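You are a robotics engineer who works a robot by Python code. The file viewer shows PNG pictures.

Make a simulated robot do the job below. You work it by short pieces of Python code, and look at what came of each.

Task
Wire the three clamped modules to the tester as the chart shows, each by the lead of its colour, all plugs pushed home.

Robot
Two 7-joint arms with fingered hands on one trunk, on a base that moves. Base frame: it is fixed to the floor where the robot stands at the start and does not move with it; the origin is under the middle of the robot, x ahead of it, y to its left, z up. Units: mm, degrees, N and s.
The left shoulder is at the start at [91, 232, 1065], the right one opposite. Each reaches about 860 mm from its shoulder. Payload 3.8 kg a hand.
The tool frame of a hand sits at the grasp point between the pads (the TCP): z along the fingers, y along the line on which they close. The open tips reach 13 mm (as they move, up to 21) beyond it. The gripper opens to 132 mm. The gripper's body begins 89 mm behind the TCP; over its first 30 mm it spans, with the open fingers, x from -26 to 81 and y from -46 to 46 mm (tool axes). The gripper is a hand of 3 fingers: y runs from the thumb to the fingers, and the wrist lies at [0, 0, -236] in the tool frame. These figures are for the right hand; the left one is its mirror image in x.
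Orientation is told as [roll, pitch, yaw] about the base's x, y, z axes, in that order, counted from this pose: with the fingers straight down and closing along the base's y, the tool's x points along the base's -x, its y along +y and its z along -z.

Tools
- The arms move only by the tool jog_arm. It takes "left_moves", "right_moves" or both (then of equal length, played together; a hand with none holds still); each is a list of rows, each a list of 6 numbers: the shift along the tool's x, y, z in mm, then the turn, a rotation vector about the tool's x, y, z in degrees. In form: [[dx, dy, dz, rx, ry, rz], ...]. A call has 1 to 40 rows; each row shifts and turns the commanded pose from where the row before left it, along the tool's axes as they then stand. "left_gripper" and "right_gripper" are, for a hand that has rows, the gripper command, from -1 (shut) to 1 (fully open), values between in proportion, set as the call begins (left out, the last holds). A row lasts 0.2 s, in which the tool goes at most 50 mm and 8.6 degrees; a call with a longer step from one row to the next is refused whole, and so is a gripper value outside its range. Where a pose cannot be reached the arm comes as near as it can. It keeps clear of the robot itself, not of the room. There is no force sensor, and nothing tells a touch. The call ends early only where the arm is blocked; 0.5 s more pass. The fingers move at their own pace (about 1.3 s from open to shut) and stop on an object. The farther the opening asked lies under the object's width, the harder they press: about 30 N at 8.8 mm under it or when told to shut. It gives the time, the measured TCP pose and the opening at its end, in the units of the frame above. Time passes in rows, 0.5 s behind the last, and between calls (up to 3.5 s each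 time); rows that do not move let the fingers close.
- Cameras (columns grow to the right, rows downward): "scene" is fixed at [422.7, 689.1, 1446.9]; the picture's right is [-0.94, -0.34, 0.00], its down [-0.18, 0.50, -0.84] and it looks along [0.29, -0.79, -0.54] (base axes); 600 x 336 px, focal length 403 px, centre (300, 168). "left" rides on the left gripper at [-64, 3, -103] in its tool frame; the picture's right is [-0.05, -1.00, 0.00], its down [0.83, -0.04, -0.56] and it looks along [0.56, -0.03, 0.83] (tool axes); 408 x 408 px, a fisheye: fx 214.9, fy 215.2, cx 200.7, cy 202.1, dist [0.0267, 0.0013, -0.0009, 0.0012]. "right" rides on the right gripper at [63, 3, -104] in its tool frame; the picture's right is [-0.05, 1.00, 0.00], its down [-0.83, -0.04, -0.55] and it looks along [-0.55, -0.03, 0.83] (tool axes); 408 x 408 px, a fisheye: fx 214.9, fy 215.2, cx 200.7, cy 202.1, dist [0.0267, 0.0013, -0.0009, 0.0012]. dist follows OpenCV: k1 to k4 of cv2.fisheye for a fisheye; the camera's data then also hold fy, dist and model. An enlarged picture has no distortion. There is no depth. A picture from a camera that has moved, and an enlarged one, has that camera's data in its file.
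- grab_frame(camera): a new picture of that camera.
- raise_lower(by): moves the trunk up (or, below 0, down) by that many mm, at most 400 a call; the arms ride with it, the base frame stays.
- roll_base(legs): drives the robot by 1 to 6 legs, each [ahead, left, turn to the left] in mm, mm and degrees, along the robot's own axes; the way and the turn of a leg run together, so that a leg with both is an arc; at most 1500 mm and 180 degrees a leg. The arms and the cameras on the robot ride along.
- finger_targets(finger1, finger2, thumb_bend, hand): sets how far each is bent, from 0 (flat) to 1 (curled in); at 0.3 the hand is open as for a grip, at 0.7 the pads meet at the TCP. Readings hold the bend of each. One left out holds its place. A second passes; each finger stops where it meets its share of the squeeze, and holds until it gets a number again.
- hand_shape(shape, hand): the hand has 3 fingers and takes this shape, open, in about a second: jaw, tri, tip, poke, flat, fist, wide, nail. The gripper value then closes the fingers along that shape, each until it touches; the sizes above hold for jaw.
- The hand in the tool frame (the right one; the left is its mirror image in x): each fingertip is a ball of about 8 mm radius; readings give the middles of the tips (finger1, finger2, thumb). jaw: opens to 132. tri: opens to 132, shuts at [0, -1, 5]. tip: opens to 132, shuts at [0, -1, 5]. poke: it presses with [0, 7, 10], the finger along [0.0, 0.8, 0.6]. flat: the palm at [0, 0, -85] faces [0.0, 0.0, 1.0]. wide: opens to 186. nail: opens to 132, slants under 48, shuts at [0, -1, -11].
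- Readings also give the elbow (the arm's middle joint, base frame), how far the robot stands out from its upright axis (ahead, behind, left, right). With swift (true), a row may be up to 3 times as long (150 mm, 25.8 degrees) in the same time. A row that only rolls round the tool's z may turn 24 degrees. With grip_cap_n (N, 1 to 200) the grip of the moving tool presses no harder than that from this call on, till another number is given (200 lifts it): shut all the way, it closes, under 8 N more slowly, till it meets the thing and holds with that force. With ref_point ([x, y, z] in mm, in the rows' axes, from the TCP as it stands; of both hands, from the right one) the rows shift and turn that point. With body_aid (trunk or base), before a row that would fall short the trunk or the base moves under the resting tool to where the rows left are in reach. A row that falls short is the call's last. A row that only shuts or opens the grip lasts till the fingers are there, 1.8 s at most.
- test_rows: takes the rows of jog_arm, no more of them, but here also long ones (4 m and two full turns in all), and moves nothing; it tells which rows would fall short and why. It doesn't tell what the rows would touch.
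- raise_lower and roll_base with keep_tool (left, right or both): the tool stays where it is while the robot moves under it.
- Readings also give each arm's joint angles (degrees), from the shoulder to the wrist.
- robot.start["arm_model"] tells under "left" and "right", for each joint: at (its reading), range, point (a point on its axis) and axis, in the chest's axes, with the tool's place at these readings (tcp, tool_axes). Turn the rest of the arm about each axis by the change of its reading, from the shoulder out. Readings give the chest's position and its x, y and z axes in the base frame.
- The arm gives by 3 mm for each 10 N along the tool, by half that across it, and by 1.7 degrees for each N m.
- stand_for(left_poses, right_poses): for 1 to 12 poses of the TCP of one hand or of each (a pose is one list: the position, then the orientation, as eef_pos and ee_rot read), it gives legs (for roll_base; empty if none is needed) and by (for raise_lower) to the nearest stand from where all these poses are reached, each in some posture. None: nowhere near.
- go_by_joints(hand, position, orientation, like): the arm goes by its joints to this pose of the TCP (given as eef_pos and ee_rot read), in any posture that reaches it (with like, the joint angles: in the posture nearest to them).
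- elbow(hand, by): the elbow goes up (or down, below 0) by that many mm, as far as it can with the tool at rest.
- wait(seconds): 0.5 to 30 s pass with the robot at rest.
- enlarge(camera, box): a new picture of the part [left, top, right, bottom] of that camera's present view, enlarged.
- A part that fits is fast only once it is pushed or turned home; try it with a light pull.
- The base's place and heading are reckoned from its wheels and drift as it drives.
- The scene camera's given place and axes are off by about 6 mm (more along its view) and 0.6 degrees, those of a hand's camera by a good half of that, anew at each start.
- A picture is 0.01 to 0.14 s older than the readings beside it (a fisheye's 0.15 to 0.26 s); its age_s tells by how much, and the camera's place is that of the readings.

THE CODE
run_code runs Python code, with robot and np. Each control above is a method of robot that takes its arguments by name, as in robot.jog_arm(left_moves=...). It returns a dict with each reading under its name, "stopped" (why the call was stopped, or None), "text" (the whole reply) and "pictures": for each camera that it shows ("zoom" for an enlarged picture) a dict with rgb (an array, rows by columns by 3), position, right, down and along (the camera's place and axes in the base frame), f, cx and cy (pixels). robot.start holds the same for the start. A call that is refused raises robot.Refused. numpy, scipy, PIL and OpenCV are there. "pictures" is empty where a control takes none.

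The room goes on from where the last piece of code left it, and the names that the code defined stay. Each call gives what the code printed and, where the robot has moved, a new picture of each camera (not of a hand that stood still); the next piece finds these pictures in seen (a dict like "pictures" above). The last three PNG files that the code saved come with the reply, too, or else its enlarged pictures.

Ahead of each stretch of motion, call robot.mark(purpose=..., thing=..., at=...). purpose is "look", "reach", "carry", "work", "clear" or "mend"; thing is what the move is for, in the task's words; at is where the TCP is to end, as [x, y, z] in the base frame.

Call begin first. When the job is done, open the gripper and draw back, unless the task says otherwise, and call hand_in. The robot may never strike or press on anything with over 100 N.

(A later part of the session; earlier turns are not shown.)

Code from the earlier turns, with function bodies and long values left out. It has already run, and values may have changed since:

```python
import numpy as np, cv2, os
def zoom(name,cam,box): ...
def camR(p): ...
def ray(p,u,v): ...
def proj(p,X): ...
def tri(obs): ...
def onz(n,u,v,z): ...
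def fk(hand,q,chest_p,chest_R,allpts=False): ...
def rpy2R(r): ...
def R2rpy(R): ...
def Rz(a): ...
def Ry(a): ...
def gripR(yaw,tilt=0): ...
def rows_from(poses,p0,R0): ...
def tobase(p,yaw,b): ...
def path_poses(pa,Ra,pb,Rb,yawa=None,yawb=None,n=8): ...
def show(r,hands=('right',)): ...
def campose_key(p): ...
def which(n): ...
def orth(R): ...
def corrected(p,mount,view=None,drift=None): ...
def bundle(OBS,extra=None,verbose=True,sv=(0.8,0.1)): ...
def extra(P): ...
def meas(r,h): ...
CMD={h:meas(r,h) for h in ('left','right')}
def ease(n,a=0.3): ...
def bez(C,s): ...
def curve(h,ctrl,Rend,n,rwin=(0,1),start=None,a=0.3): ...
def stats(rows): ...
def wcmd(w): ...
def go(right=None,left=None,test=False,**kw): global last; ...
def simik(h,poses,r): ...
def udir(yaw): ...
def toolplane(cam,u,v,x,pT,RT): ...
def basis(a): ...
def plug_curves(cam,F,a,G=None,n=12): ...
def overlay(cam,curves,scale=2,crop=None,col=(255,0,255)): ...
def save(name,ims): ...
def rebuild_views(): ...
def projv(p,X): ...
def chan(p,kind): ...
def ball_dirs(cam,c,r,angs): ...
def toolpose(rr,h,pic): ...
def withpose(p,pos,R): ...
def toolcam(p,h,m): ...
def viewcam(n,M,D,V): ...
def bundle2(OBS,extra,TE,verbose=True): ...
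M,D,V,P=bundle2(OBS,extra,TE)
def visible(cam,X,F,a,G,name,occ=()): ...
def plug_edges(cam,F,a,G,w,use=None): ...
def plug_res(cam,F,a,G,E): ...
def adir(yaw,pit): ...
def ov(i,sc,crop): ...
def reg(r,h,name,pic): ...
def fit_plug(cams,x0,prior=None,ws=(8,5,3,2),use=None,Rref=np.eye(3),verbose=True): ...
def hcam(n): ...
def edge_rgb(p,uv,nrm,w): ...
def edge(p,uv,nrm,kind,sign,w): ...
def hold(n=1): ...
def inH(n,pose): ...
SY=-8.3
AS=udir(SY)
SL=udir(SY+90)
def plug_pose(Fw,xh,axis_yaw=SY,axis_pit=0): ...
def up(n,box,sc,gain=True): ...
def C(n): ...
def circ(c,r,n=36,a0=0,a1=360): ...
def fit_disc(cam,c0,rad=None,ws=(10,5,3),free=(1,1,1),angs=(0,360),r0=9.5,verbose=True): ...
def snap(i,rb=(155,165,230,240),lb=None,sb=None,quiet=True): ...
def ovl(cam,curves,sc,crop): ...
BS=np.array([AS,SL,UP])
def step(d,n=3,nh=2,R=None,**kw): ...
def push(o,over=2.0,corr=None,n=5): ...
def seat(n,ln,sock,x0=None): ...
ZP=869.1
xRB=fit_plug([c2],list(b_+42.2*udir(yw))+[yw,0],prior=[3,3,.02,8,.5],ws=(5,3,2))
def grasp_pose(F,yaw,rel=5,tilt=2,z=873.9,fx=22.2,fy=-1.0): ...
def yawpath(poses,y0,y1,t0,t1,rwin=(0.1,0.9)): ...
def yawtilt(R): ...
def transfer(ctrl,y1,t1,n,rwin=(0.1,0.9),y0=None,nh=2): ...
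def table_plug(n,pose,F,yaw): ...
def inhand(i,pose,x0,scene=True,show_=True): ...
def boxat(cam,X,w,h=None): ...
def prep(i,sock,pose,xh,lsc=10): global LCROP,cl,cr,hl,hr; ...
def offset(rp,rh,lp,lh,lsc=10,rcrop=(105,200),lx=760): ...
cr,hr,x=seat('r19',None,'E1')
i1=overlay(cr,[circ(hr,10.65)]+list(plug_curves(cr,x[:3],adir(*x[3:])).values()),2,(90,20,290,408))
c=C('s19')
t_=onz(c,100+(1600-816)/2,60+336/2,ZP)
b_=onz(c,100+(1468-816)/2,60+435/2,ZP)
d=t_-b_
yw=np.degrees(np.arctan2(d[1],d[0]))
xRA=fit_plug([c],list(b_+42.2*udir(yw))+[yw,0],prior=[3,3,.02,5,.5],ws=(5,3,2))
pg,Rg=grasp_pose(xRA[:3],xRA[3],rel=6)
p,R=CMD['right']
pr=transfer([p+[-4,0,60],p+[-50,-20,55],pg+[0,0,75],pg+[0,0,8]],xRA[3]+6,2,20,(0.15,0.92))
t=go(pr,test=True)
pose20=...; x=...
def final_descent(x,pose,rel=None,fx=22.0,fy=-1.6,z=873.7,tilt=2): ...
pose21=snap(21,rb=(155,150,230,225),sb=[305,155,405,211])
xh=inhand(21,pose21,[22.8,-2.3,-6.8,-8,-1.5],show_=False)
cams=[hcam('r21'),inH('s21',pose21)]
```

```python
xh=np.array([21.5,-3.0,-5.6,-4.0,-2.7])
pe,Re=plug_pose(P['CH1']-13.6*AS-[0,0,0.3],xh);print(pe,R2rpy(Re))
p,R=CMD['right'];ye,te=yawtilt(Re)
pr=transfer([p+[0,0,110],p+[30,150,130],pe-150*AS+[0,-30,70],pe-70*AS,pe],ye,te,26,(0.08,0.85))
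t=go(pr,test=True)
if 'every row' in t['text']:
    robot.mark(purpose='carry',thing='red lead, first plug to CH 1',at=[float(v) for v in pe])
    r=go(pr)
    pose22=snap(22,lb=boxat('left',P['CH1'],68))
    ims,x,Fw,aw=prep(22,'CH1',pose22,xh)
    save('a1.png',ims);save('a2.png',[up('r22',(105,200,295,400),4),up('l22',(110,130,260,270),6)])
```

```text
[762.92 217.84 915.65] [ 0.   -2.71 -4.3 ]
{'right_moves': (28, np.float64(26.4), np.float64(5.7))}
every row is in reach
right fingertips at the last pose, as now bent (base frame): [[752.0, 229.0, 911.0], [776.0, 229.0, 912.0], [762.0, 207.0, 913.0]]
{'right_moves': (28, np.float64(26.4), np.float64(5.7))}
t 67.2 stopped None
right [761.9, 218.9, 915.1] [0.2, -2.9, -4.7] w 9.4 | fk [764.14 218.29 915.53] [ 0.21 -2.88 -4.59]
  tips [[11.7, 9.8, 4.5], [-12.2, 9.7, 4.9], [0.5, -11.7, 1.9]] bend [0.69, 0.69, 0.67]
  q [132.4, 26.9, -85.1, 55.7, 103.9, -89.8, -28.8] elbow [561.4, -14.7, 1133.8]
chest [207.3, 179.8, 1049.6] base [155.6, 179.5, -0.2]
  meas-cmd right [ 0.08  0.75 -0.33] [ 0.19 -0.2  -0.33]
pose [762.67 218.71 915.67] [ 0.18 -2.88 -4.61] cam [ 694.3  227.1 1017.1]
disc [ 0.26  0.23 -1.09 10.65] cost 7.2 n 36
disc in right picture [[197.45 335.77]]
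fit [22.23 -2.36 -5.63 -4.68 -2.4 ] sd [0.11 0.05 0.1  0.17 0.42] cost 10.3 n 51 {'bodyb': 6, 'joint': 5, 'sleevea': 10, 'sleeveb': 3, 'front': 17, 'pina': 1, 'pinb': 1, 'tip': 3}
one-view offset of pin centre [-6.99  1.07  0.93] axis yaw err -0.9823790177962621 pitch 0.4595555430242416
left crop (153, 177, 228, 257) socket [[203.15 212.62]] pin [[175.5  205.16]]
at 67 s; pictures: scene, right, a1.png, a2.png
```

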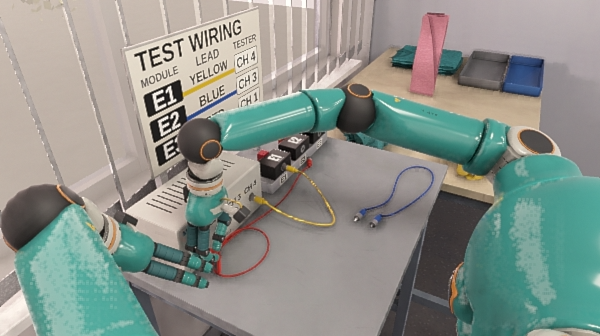

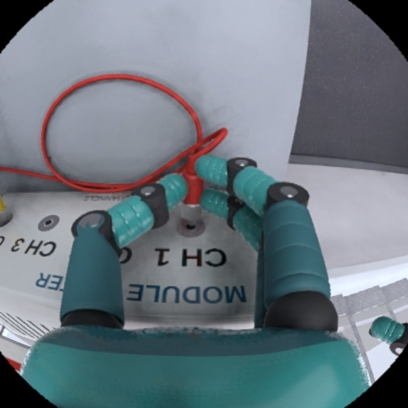

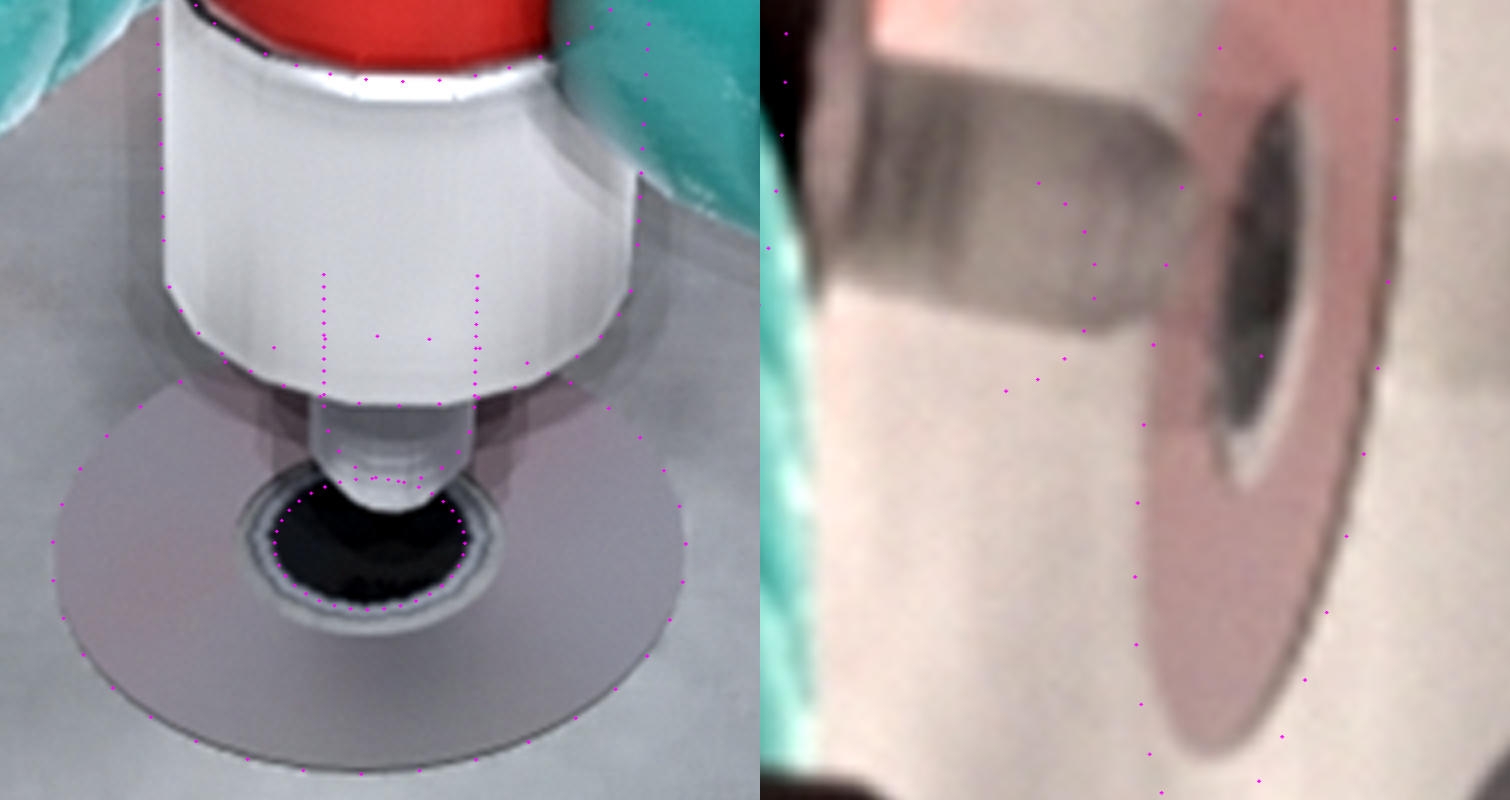

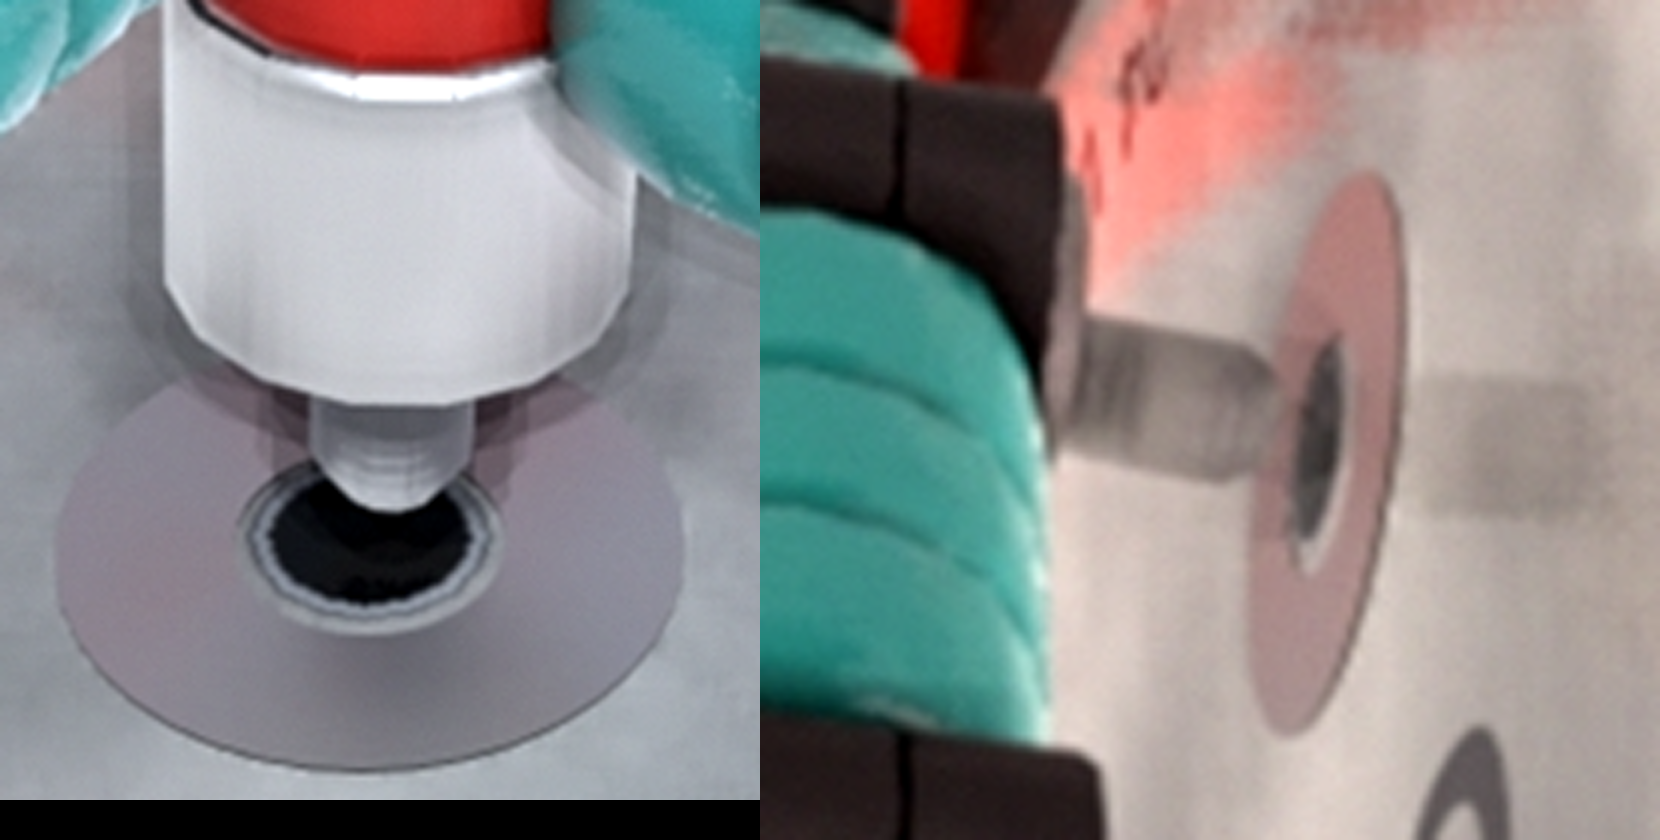

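```python
o=offset((391,433),(370,545),(1095,215),(1273,281))
THING='red lead, plug into CH 1'
if np.abs(o[1:]).max()<1.3:
    r=push(o,over=5.5,n=6)
    pose23=snap(23,lb=boxat('left',P['CH1'],68))
    print('moved',BS@(pose23[0]-pose22[0]))
    save('b2.png',[up('r23',(100,0,310,400),2),up('l23',(110,130,260,270),6)])
```

```text
offset [-4.37  0.72 -0.68] [0.2, 0.2] [0.3, 0.3]
{'right_moves': (8, np.float64(2.9), np.float64(0.0))}
t 68.9 stopped None
right [773.7, 216.9, 917.1] [0.1, -2.4, -4.5] w 9.3 | fk [773.77 216.56 916.58] [ 0.14 -2.41 -4.6 ]
  tips [[12.4, 10.4, 4.3], [-12.2, 9.7, 4.9], [0.5, -11.7, 1.9]] bend [0.69, 0.69, 0.67]
  q [132.2, 24.6, -84.8, 49.3, 103.8, -91.1, -32.8] elbow [559.4, -1.1, 1133.2]
chest [204.3, 179.8, 1048.9] base [155.6, 179.4, -0.2]
  meas-cmd right [-5.32  1.98  0.51] [ 0.14  0.29 -0.24]
pose [773.38 216.53 916.93] [ 0.14 -2.39 -4.54] cam [ 705.8  224.2 1018.4]
moved [10.91 -0.61  1.26]
at 69 s; pictures: scene, right, b2.png
```

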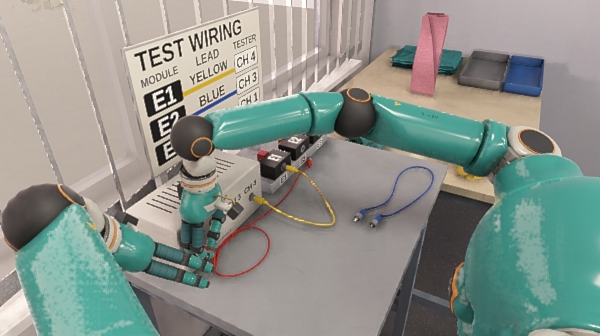

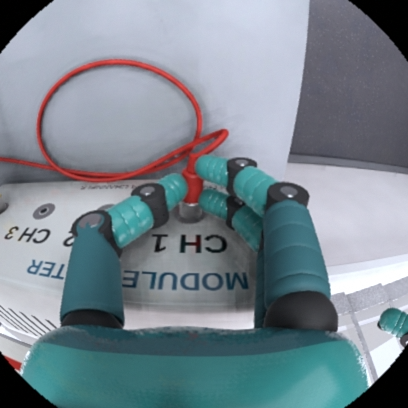

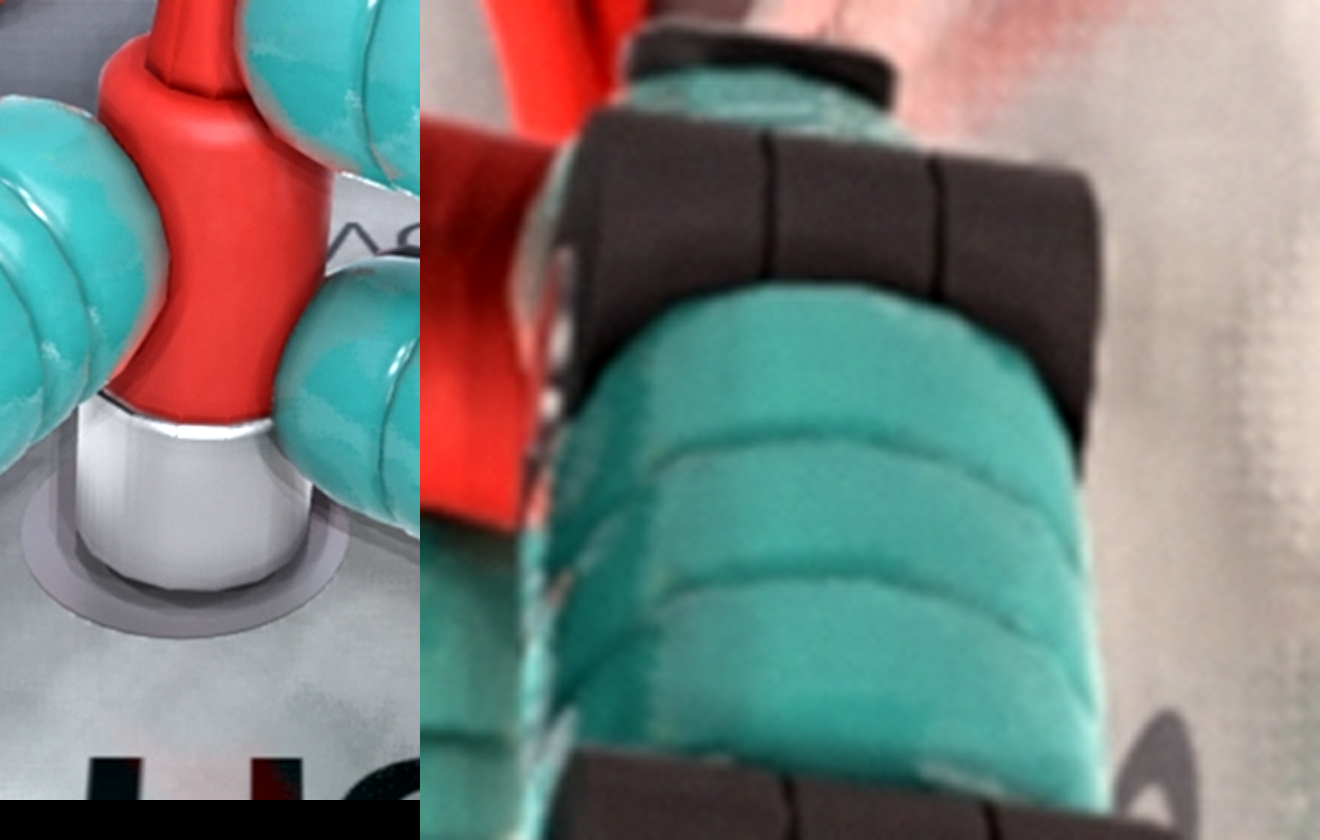

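```python
r=step([2.5,0,0],1,2)
pose24=snap(24,lb=boxat('left',P['CH1']+[0,0,20],100),sb=[150,205,250,261])
print('moved',BS@(pose24[0]-pose22[0]))
save('c2.png',[up('r24',(100,0,310,400),2),up('l24',(0,0,408,408),2)])
```

```text
{'right_moves': (3, np.float64(2.5), np.float64(0.0))}
t 69.6 stopped None
right [774.1, 216.8, 917.3] [0.1, -2.3, -4.3] w 9.4 | fk [776.15 217.59 918.79] [ 0.17 -2.34 -4.47]
  tips [[12.4, 10.4, 4.3], [-12.2, 9.7, 4.9], [0.5, -11.7, 1.9]] bend [0.7, 0.69, 0.67]
  q [132.2, 24.3, -84.7, 48.5, 103.8, -91.3, -33.4] elbow [560.8, 2.1, 1130.3]
chest [205.4, 180.7, 1050.3] base [155.5, 179.5, -0.2]
  meas-cmd right [-6.42  2.79  1.72] [ 0.17  0.37 -0.07]
pose [774.51 216.85 918.03] [ 0.12 -2.29 -4.4 ] cam [ 706.6  224.1 1019.4]
moved [11.98 -0.14  2.36]
at 70 s; pictures: scene, c2.png
```

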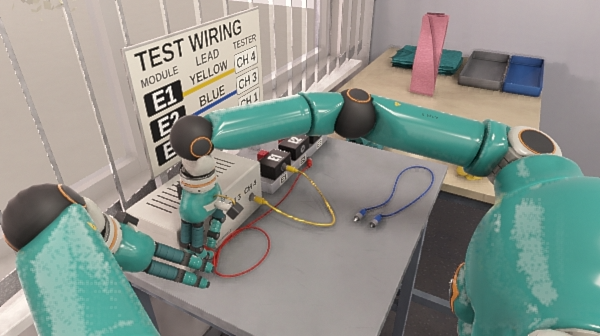

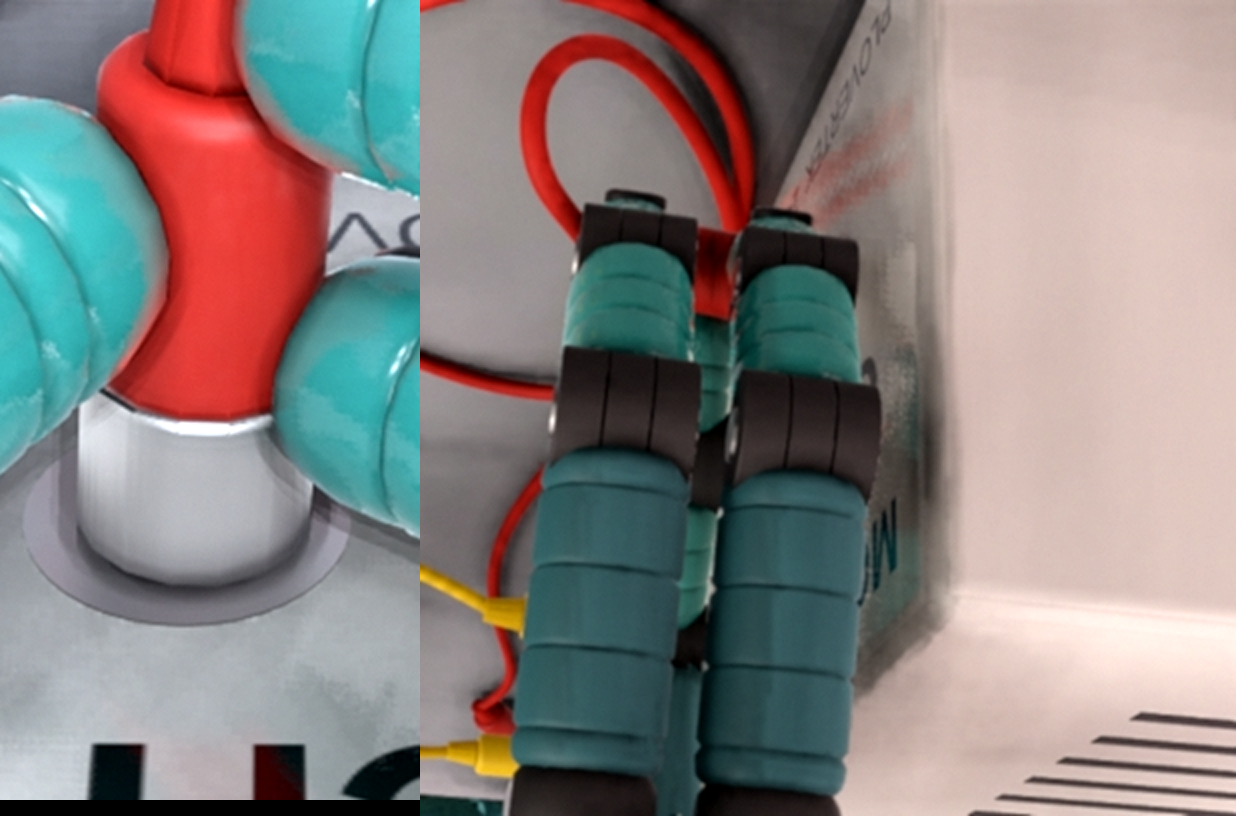

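```python
r=step([1.5,0,0],1,2)
pose25=snap(25)
print('moved',BS@(pose25[0]-pose22[0]))
save('d2.png',[up('r23',(100,150,310,400),3),up('r24',(100,150,310,400),3),up('r25',(100,150,310,400),3)])
```

```text
{'right_moves': (3, np.float64(1.5), np.float64(0.0))}
t 70.3 stopped None
right [774.0, 216.9, 917.2] [0.0, -2.2, -4.3] w 9.4 | fk [776.17 217.29 918.84] [-0.01 -2.2  -4.37]
  tips [[12.4, 9.2, 3.7], [-12.2, 9.7, 4.9], [0.5, -11.7, 1.9]] bend [0.7, 0.69, 0.67]
  q [132.2, 24.0, -84.7, 47.9, 103.8, -91.6, -33.8] elbow [562.0, 1.6, 1130.6]
chest [205.2, 180.6, 1050.3] base [155.6, 179.4, -0.2]
  meas-cmd right [-7.93  2.92  1.69] [ 0.03  0.5  -0.03]
pose [774.46 216.7  917.67] [-0.   -2.18 -4.37] cam [ 706.7  224.  1018.5]
moved [11.95 -0.3   2.  ]
at 70 s; pictures: scene, d2.png
```

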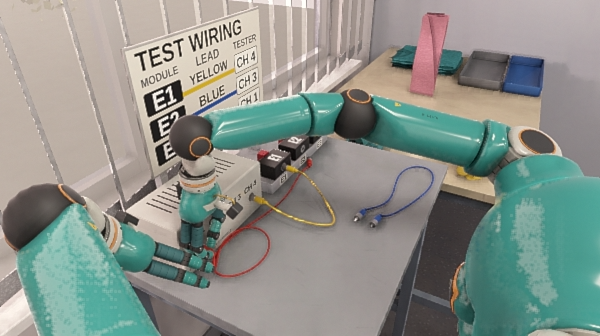

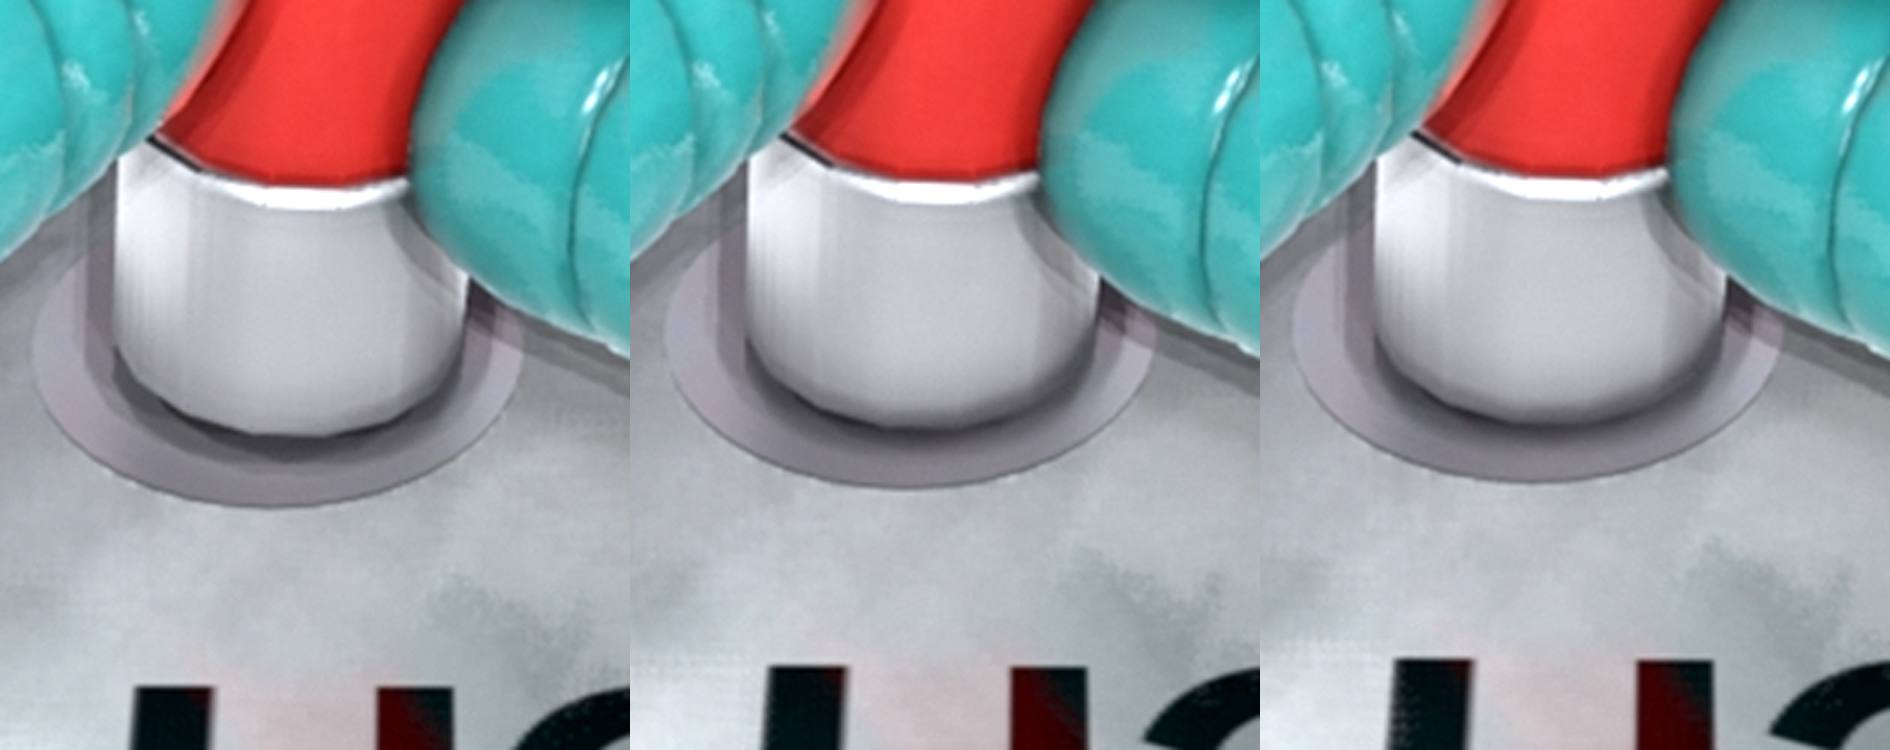

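```python
r=step([-9.0,0,0],3,2)
pose26=snap(26)
print('moved',BS@(pose26[0]-pose22[0]))
save('e2.png',[up('r25',(100,150,310,400),3),up('r26',(100,150,310,400),3)])
```

```text
{'right_moves': (5, np.float64(4.2), np.float64(0.0))}
t 71.4 stopped None
right [773.8, 216.0, 917.2] [0.1, -2.9, -4.6] w 9.4 | fk [773.16 217.38 918.41] [ 0.16 -2.83 -4.55]
  tips [[12.4, 9.2, 3.7], [-12.2, 9.7, 4.9], [0.5, -11.7, 1.9]] bend [0.7, 0.69, 0.67]
  q [133.3, 25.4, -86.9, 51.0, 105.5, -89.8, -32.1] elbow [562.6, -4.7, 1134.8]
chest [205.6, 180.8, 1049.7] base [155.7, 179.5, -0.2]
  meas-cmd right [-0.62  1.21  1.47] [ 0.12 -0.17 -0.26]
pose [773.02 216.55 917.43] [ 0.13 -2.87 -4.6 ] cam [ 704.4  224.5 1017.4]
moved [10.55 -0.64  1.75]
at 71 s; pictures: scene, e2.png
```

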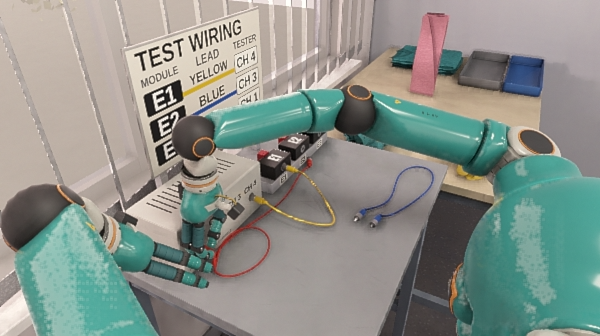

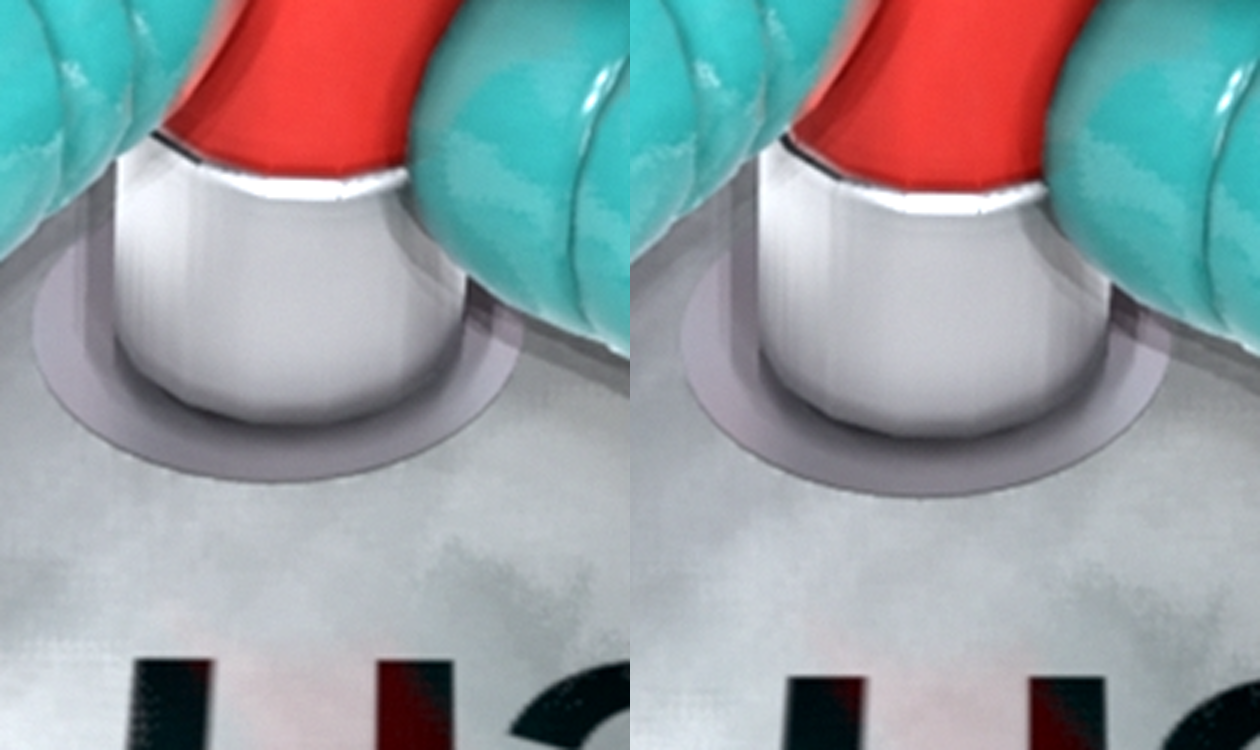

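```python
robot.mark(purpose='clear',thing='red lead, plug in CH 1',at=[float(v) for v in CMD['right'][0]])
r=go(hold(3),right_gripper=wcmd(27))
pose27=snap(27,rb=(160,138,240,228),sb=[262,130,362,186])
cr,hr,x=seat('r27',None,'CH1')
i1=overlay(cr,[circ(hr,10.65)]+list(plug_curves(cr,x[:3],adir(*x[3:])).values()),2,(90,20,290,408))
zoom('r27_all','right',[20,40,300,260])
save('f1.png',[i1,up('r27_all',(0,0,408,408),2,False)]);save('f2.png',[up('s27',(0,0,600,336),2,False)])
```

```text
{'right_moves': (3, np.float64(0.0), np.float64(0.0))}
t 72.8 stopped None
right [774.2, 215.9, 917.3] [0.2, -2.8, -4.0] w 28.0 | fk [773.8  217.37 918.93] [ 0.2  -2.91 -4.12]
  tips [[11.5, 21.6, 5.4], [-11.8, 21.6, 4.4], [0.9, -23.1, 3.5]] bend [0.61, 0.62, 0.61]
  q [133.3, 25.4, -86.8, 50.9, 105.4, -89.8, -32.6] elbow [562.6, -4.7, 1134.8]
chest [205.6, 180.8, 1049.7] base [155.6, 179.5, -0.2]
  meas-cmd right [-0.12  1.16  1.79] [ 0.19 -0.16  0.25]
pose [773.65 215.86 917.74] [ 0.2  -2.87 -4.08] cam [ 705.2  221.8 1017.7]
disc [ 0.02 -0.68 -1.74 10.65] cost 3.0 n 48
fit [797.46 210.84 909.57 -10.72   1.65] sd [0.19 0.05 0.21 0.1  0.37] cost 23.8 n 103 {'bodya': 12, 'bodyb': 12, 'boota': 10, 'bootb': 8, 'joint': 16, 'sleevea': 12, 'sleeveb': 11, 'front': 14, 'tip': 3}
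sleeve front - disc (along,left,up) [-0.33  0.23 -0.07] yaw -2.419632832680522 pitch 1.6492685204097874
r27_all (408, 408, 3) {'position': array([ 705.2,  221.8, 1017.7]), 'right': array([0.12, 0.99, 0.01]), 'down': array([ 0.8, -0.1,  0.6]), 'along': array([ 0.59, -0.07, -0.8 ]), 'f': 199.4, 'cx': 285.3, 'cy': 296.0, 'age_s': 0.232}
at 73 s; pictures: scene, right, f1.png, f2.png
```

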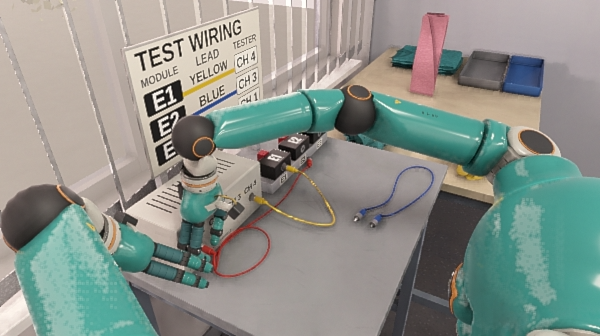

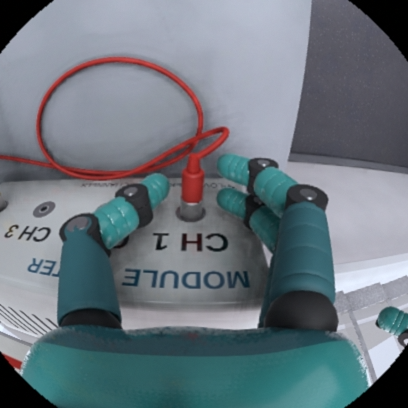

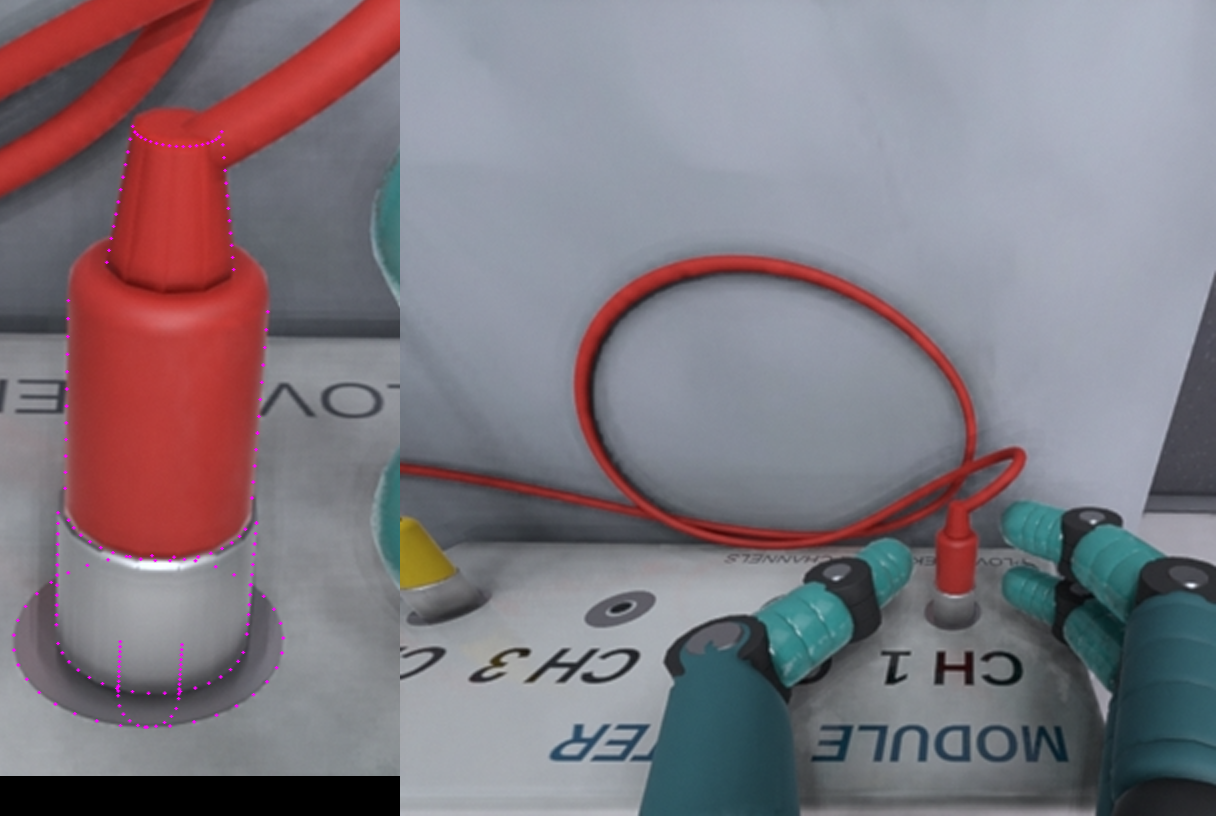

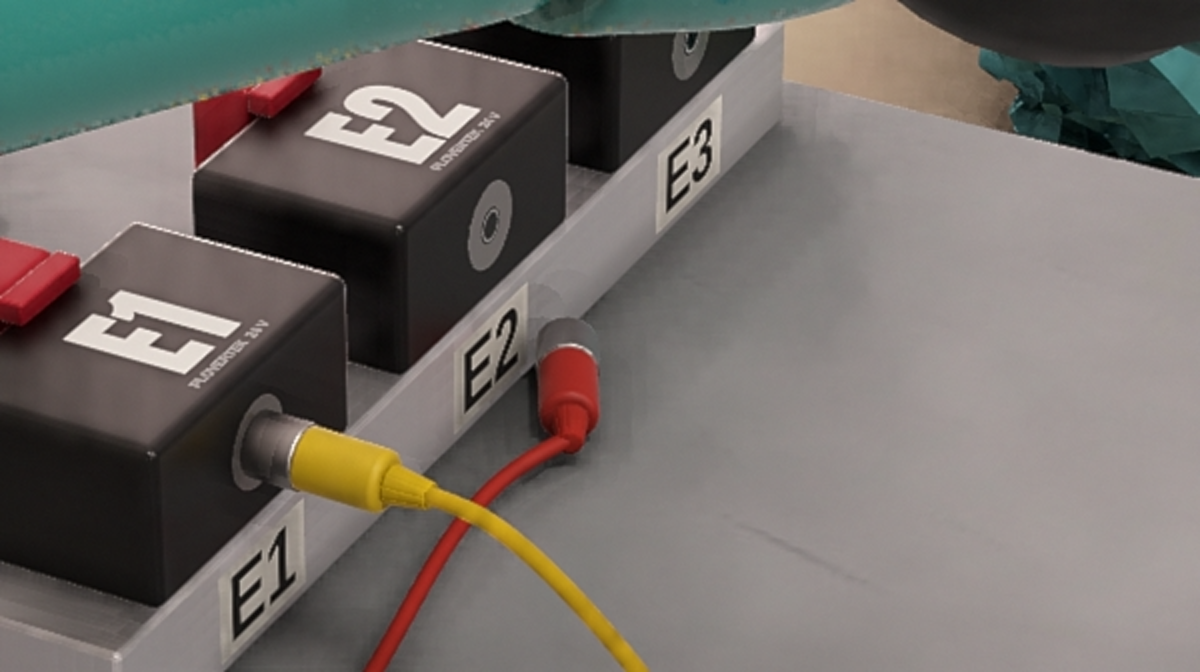

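```python
def uw(X): d=BS@(np.array(X)-P['E2']);return np.array([-d[0],d[1],X[2]-861.6])
def fromuw(u,w,z): return np.r_[(P['E2']-u*AS+w*SL)[:2],z]
ca=C('r19_rb');cb=C('s27');cc=C('r20')
xRB=fit_plug([ca,cb],list(xRB),prior=[3,3,1,5,1],ws=(10,6,3,2));print('F',uw(xRB[:3]),'boot end',uw(xRB[:3]-42.2*adir(*xRB[3:])))
def redpts(cam,box):
    A=cam['rgb'].astype(int);m=(A[...,0]-A[...,1]>45)&(A[...,0]-A[...,2]>45);m2=np.zeros_like(m);m2[box[1]:box[3],box[0]:box[2]]=True;return m&m2
ma=redpts(ca,(292,150,408,260));mb=redpts(cb,(180,215,280,336))
pb=np.array([[np.where(mb[v])[0].mean()+.5,v+.5] for v in range(222,336) if mb[v].any()])
for u in range(296,408,14):
    v=np.where(ma[:,u])[0].mean()+.5;o_,d_=ray(ca,u+.5,v);zs=np.linspace(861,875,57);Xs=o_+np.outer((zs-o_[2])/d_[2],d_)
    q=projv(cb,Xs);dist=np.linalg.norm(q[:,None]-pb[None],axis=2).min(1);i=dist.argmin();print(uw(Xs[i]),round(dist[i],1))
# rail: bottom and top edges of its front face
for nm,(u,v) in dict(bot=(330,274),bot2=(50,252),top=(330,327),top2=(50,307)).items():
    o_,d_=ray(ca,u,v);t=((P['E2']-o_)@AS)/(d_@AS);print(nm,'if flush',uw(o_+t*d_))
```

```text
fit [ 723.5  -237.5   869.14  -69.34    2.11] sd [0.14 0.29 0.3  0.15 0.47] cost 86.6 n 156 {'bodya': 12, 'bodyb': 12, 'boota': 11, 'bootb': 6, 'joint': 13, 'sleevea': 12, 'sleeveb': 6, 'front': 14, 'tip': 7}
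F [  9.03 -23.62   7.54] boot end [29.45 13.28  5.98]
[26.62 15.59  6.15] 6.9
[26.83 20.24  9.4 ] 2.6
[25.79 23.16  9.4 ] 0.1
[25.11 26.19  9.4 ] 0.4
[24.2  29.09  9.15] 0.7
[23.76 32.21  9.15] 0.3
[24.02 35.82 10.15] 0.5
[23.95 39.09 10.4 ] 0.1
bot if flush [ 0.   13.84 -3.59]
bot2 if flush [ -0.   -56.62  -2.78]
top if flush [ 0.   24.58 22.26]
top2 if flush [ -0.   -37.97  23.19]
at 73 s; pictures: none, as the robot has not moved
```

```python
pf=fromuw(24.7,-2,877);Rf=gripR(SY,5)
p,R=CMD['right']
pr=transfer([p+[-5,0,90],p+[-80,-60,80],pf-60*AS+[0,40,130],pf-3*AS+[0,0,110],pf-1*AS+[0,0,22]],SY,5,20,(0.1,0.8))
print(np.array([uw(q) for q,_ in pr]));t=go(pr,test=True)
if 'every row' in t['text']:
    robot.mark(purpose='mend',thing='red lead, second plug (rolled against the rail)',at=[float(v) for v in pf])
    r=go(pr,right_gripper=wcmd(50))
    pose28=snap(28,rb=(120,105,280,265),sb=[262,130,362,186])
    c=C('r28');tips=[np.array(t) for t in r['right_fingertips']]
    print([uw(pose28[0]+pose28[1]@t) for t in tips])
    hr,_=fit_disc(c,P['E2'],10.65,ws=(8,5,3))
    save('g1.png',[overlay(c,[ball_dirs(c,pose28[0]+pose28[1]@t+[0,0,-22]+AS,7.8,np.arange(0,360,10)) for t in tips]+list(plug_curves(c,xRB[:3],adir(*xRB[3:])).values())+[np.array([fromuw(2,w,861.6) for w in range(-60,70,4)])],3)])
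```

```text
[[ 24.81 431.73  60.92]
 [ 26.73 430.03  73.88]
 [ 31.84 422.8   91.35]
 [ 40.12 405.3  107.39]
 [ 48.76 379.04 118.35]
 [ 56.07 347.71 125.25]
 [ 61.63 313.91 129.45]
 [ 65.43 279.42 131.81]
 [ 67.65 244.72 132.83]
 [ 68.39 209.94 132.73]
 [ 67.69 175.19 131.53]
 [ 65.49 140.56 129.1 ]
 [ 61.64 106.23 125.07]
 [ 55.92  72.81 118.7 ]
 [ 48.32  42.38 108.9 ]
 [ 39.47  18.17  94.22]
 [ 31.65   4.04  75.02]
 [ 27.38  -0.9   56.57]
 [ 25.96  -1.91  43.53]
 [ 25.7   -2.    37.4 ]
 [ 25.7   -2.    37.4 ]
 [ 25.7   -2.    37.4 ]]
{'right_moves': (22, np.float64(34.8), np.float64(0.4))}
every row is in reach
right fingertips at the last pose, as now bent (base frame): [[701.0, -190.0, 893.0], [725.0, -193.0, 895.0], [707.0, -236.0, 895.0]]
{'right_moves': (22, np.float64(34.8), np.float64(0.4))}
t 77.3 stopped None
right [708.6, -212.3, 899.4] [0.1, -5.1, -8.3] w 50.2 | fk [ 709.07 -213.24  898.61] [ 0.05 -5.12 -8.33]
  tips [[12.0, 32.8, 5.0], [-11.7, 32.8, 5.2], [-0.6, -33.5, 4.0]] bend [0.55, 0.55, 0.55]
  q [121.2, 90.5, -88.4, 92.7, 101.6, -83.5, -53.8] elbow [411.9, -323.7, 1138.9]
chest [204.5, 179.9, 1050.2] base [155.6, 179.5, -0.2]
  meas-cmd right [-1.3   0.94  0.01] [ 0.06 -0.12 -0.01]
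pose [ 708.79 -212.97  899.47] [ 0.06 -5.1  -8.31] cam [ 637.9 -200.1  998.4]
[array([38.63, 31.34, 31.86]), array([15.01, 31.34, 33.77]), array([ 26.18, -34.96,  33.91])]
disc [-1.97  0.91 -1.12 10.65] cost 0.8 n 48
at 77 s; pictures: scene, right, g1.png
```

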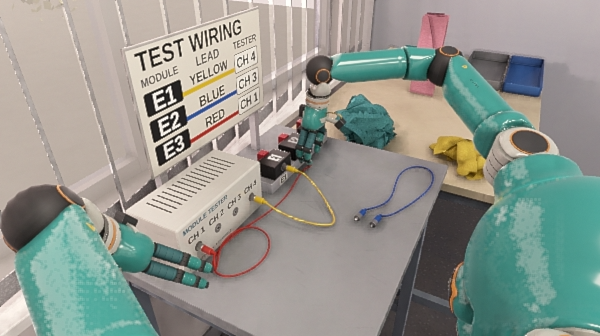

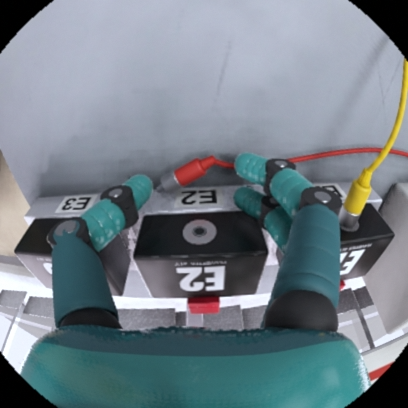

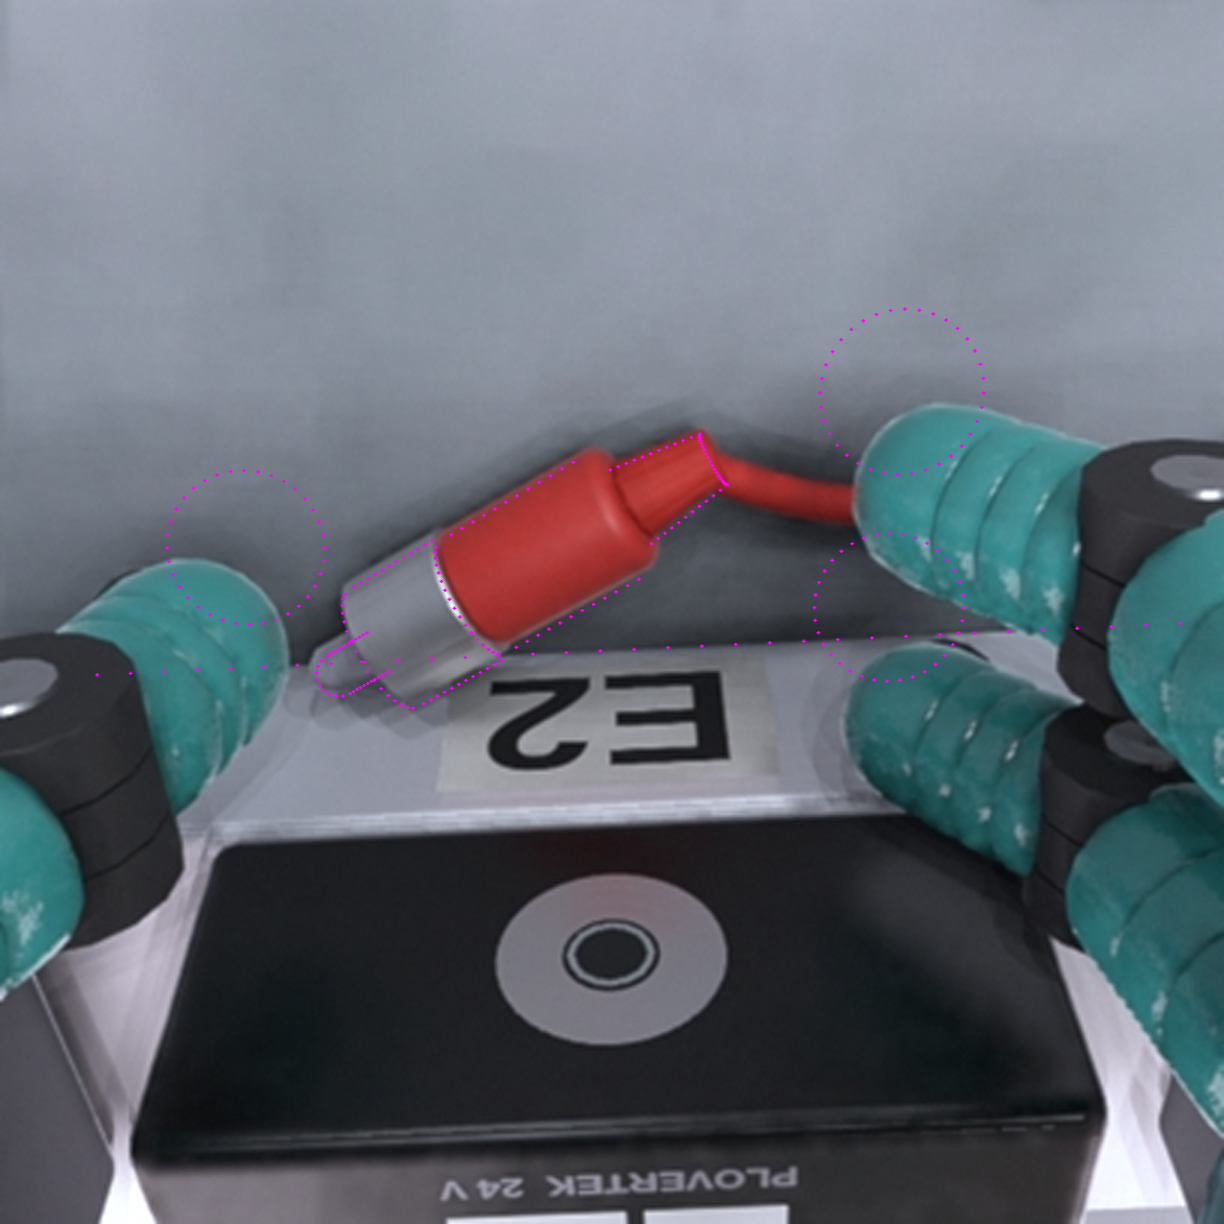

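```python
p,R=CMD['right'];p1=p+AS*1.0+[0,0,-22.3];p2=p1-75*AS
pr=curve('right',[p1],R,4,a=0.45);pr+=curve('right',[p2],R,9,start=(p1,R),a=0.45);pr+=[pr[-1]]*2
robot.mark(purpose='mend',thing='red lead, second plug: draw it off the rail',at=[float(v) for v in p2])
r=go(pr)
pose29=snap(29,rb=(120,105,280,265),sb=[290,140,390,196])
```

```text
{'right_moves': (15, np.float64(12.0), np.float64(0.0))}
t 80.4 stopped None
right [637.5, -202.1, 876.1] [0.2, -5.1, -8.4] w 50.2 | fk [ 635.72 -201.96  876.15] [ 0.12 -5.16 -8.27]
  tips [[12.0, 32.8, 5.0], [-11.7, 32.8, 5.2], [-0.6, -33.5, 4.0]] bend [0.55, 0.55, 0.55]
  q [117.5, 101.1, -86.8, 112.1, 99.7, -79.9, -45.5] elbow [360.5, -353.8, 1139.5]
chest [204.5, 179.9, 1050.2] base [155.6, 179.5, -0.2]
  meas-cmd right [-0.3   1.   -0.57] [ 0.14 -0.15 -0.02]
pose [ 636.51 -202.65  876.24] [ 0.13 -5.15 -8.34] cam [ 565.4 -190.7  974.4]
at 80 s; pictures: scene, right, 230_zoom.png, 231_zoom.png
```

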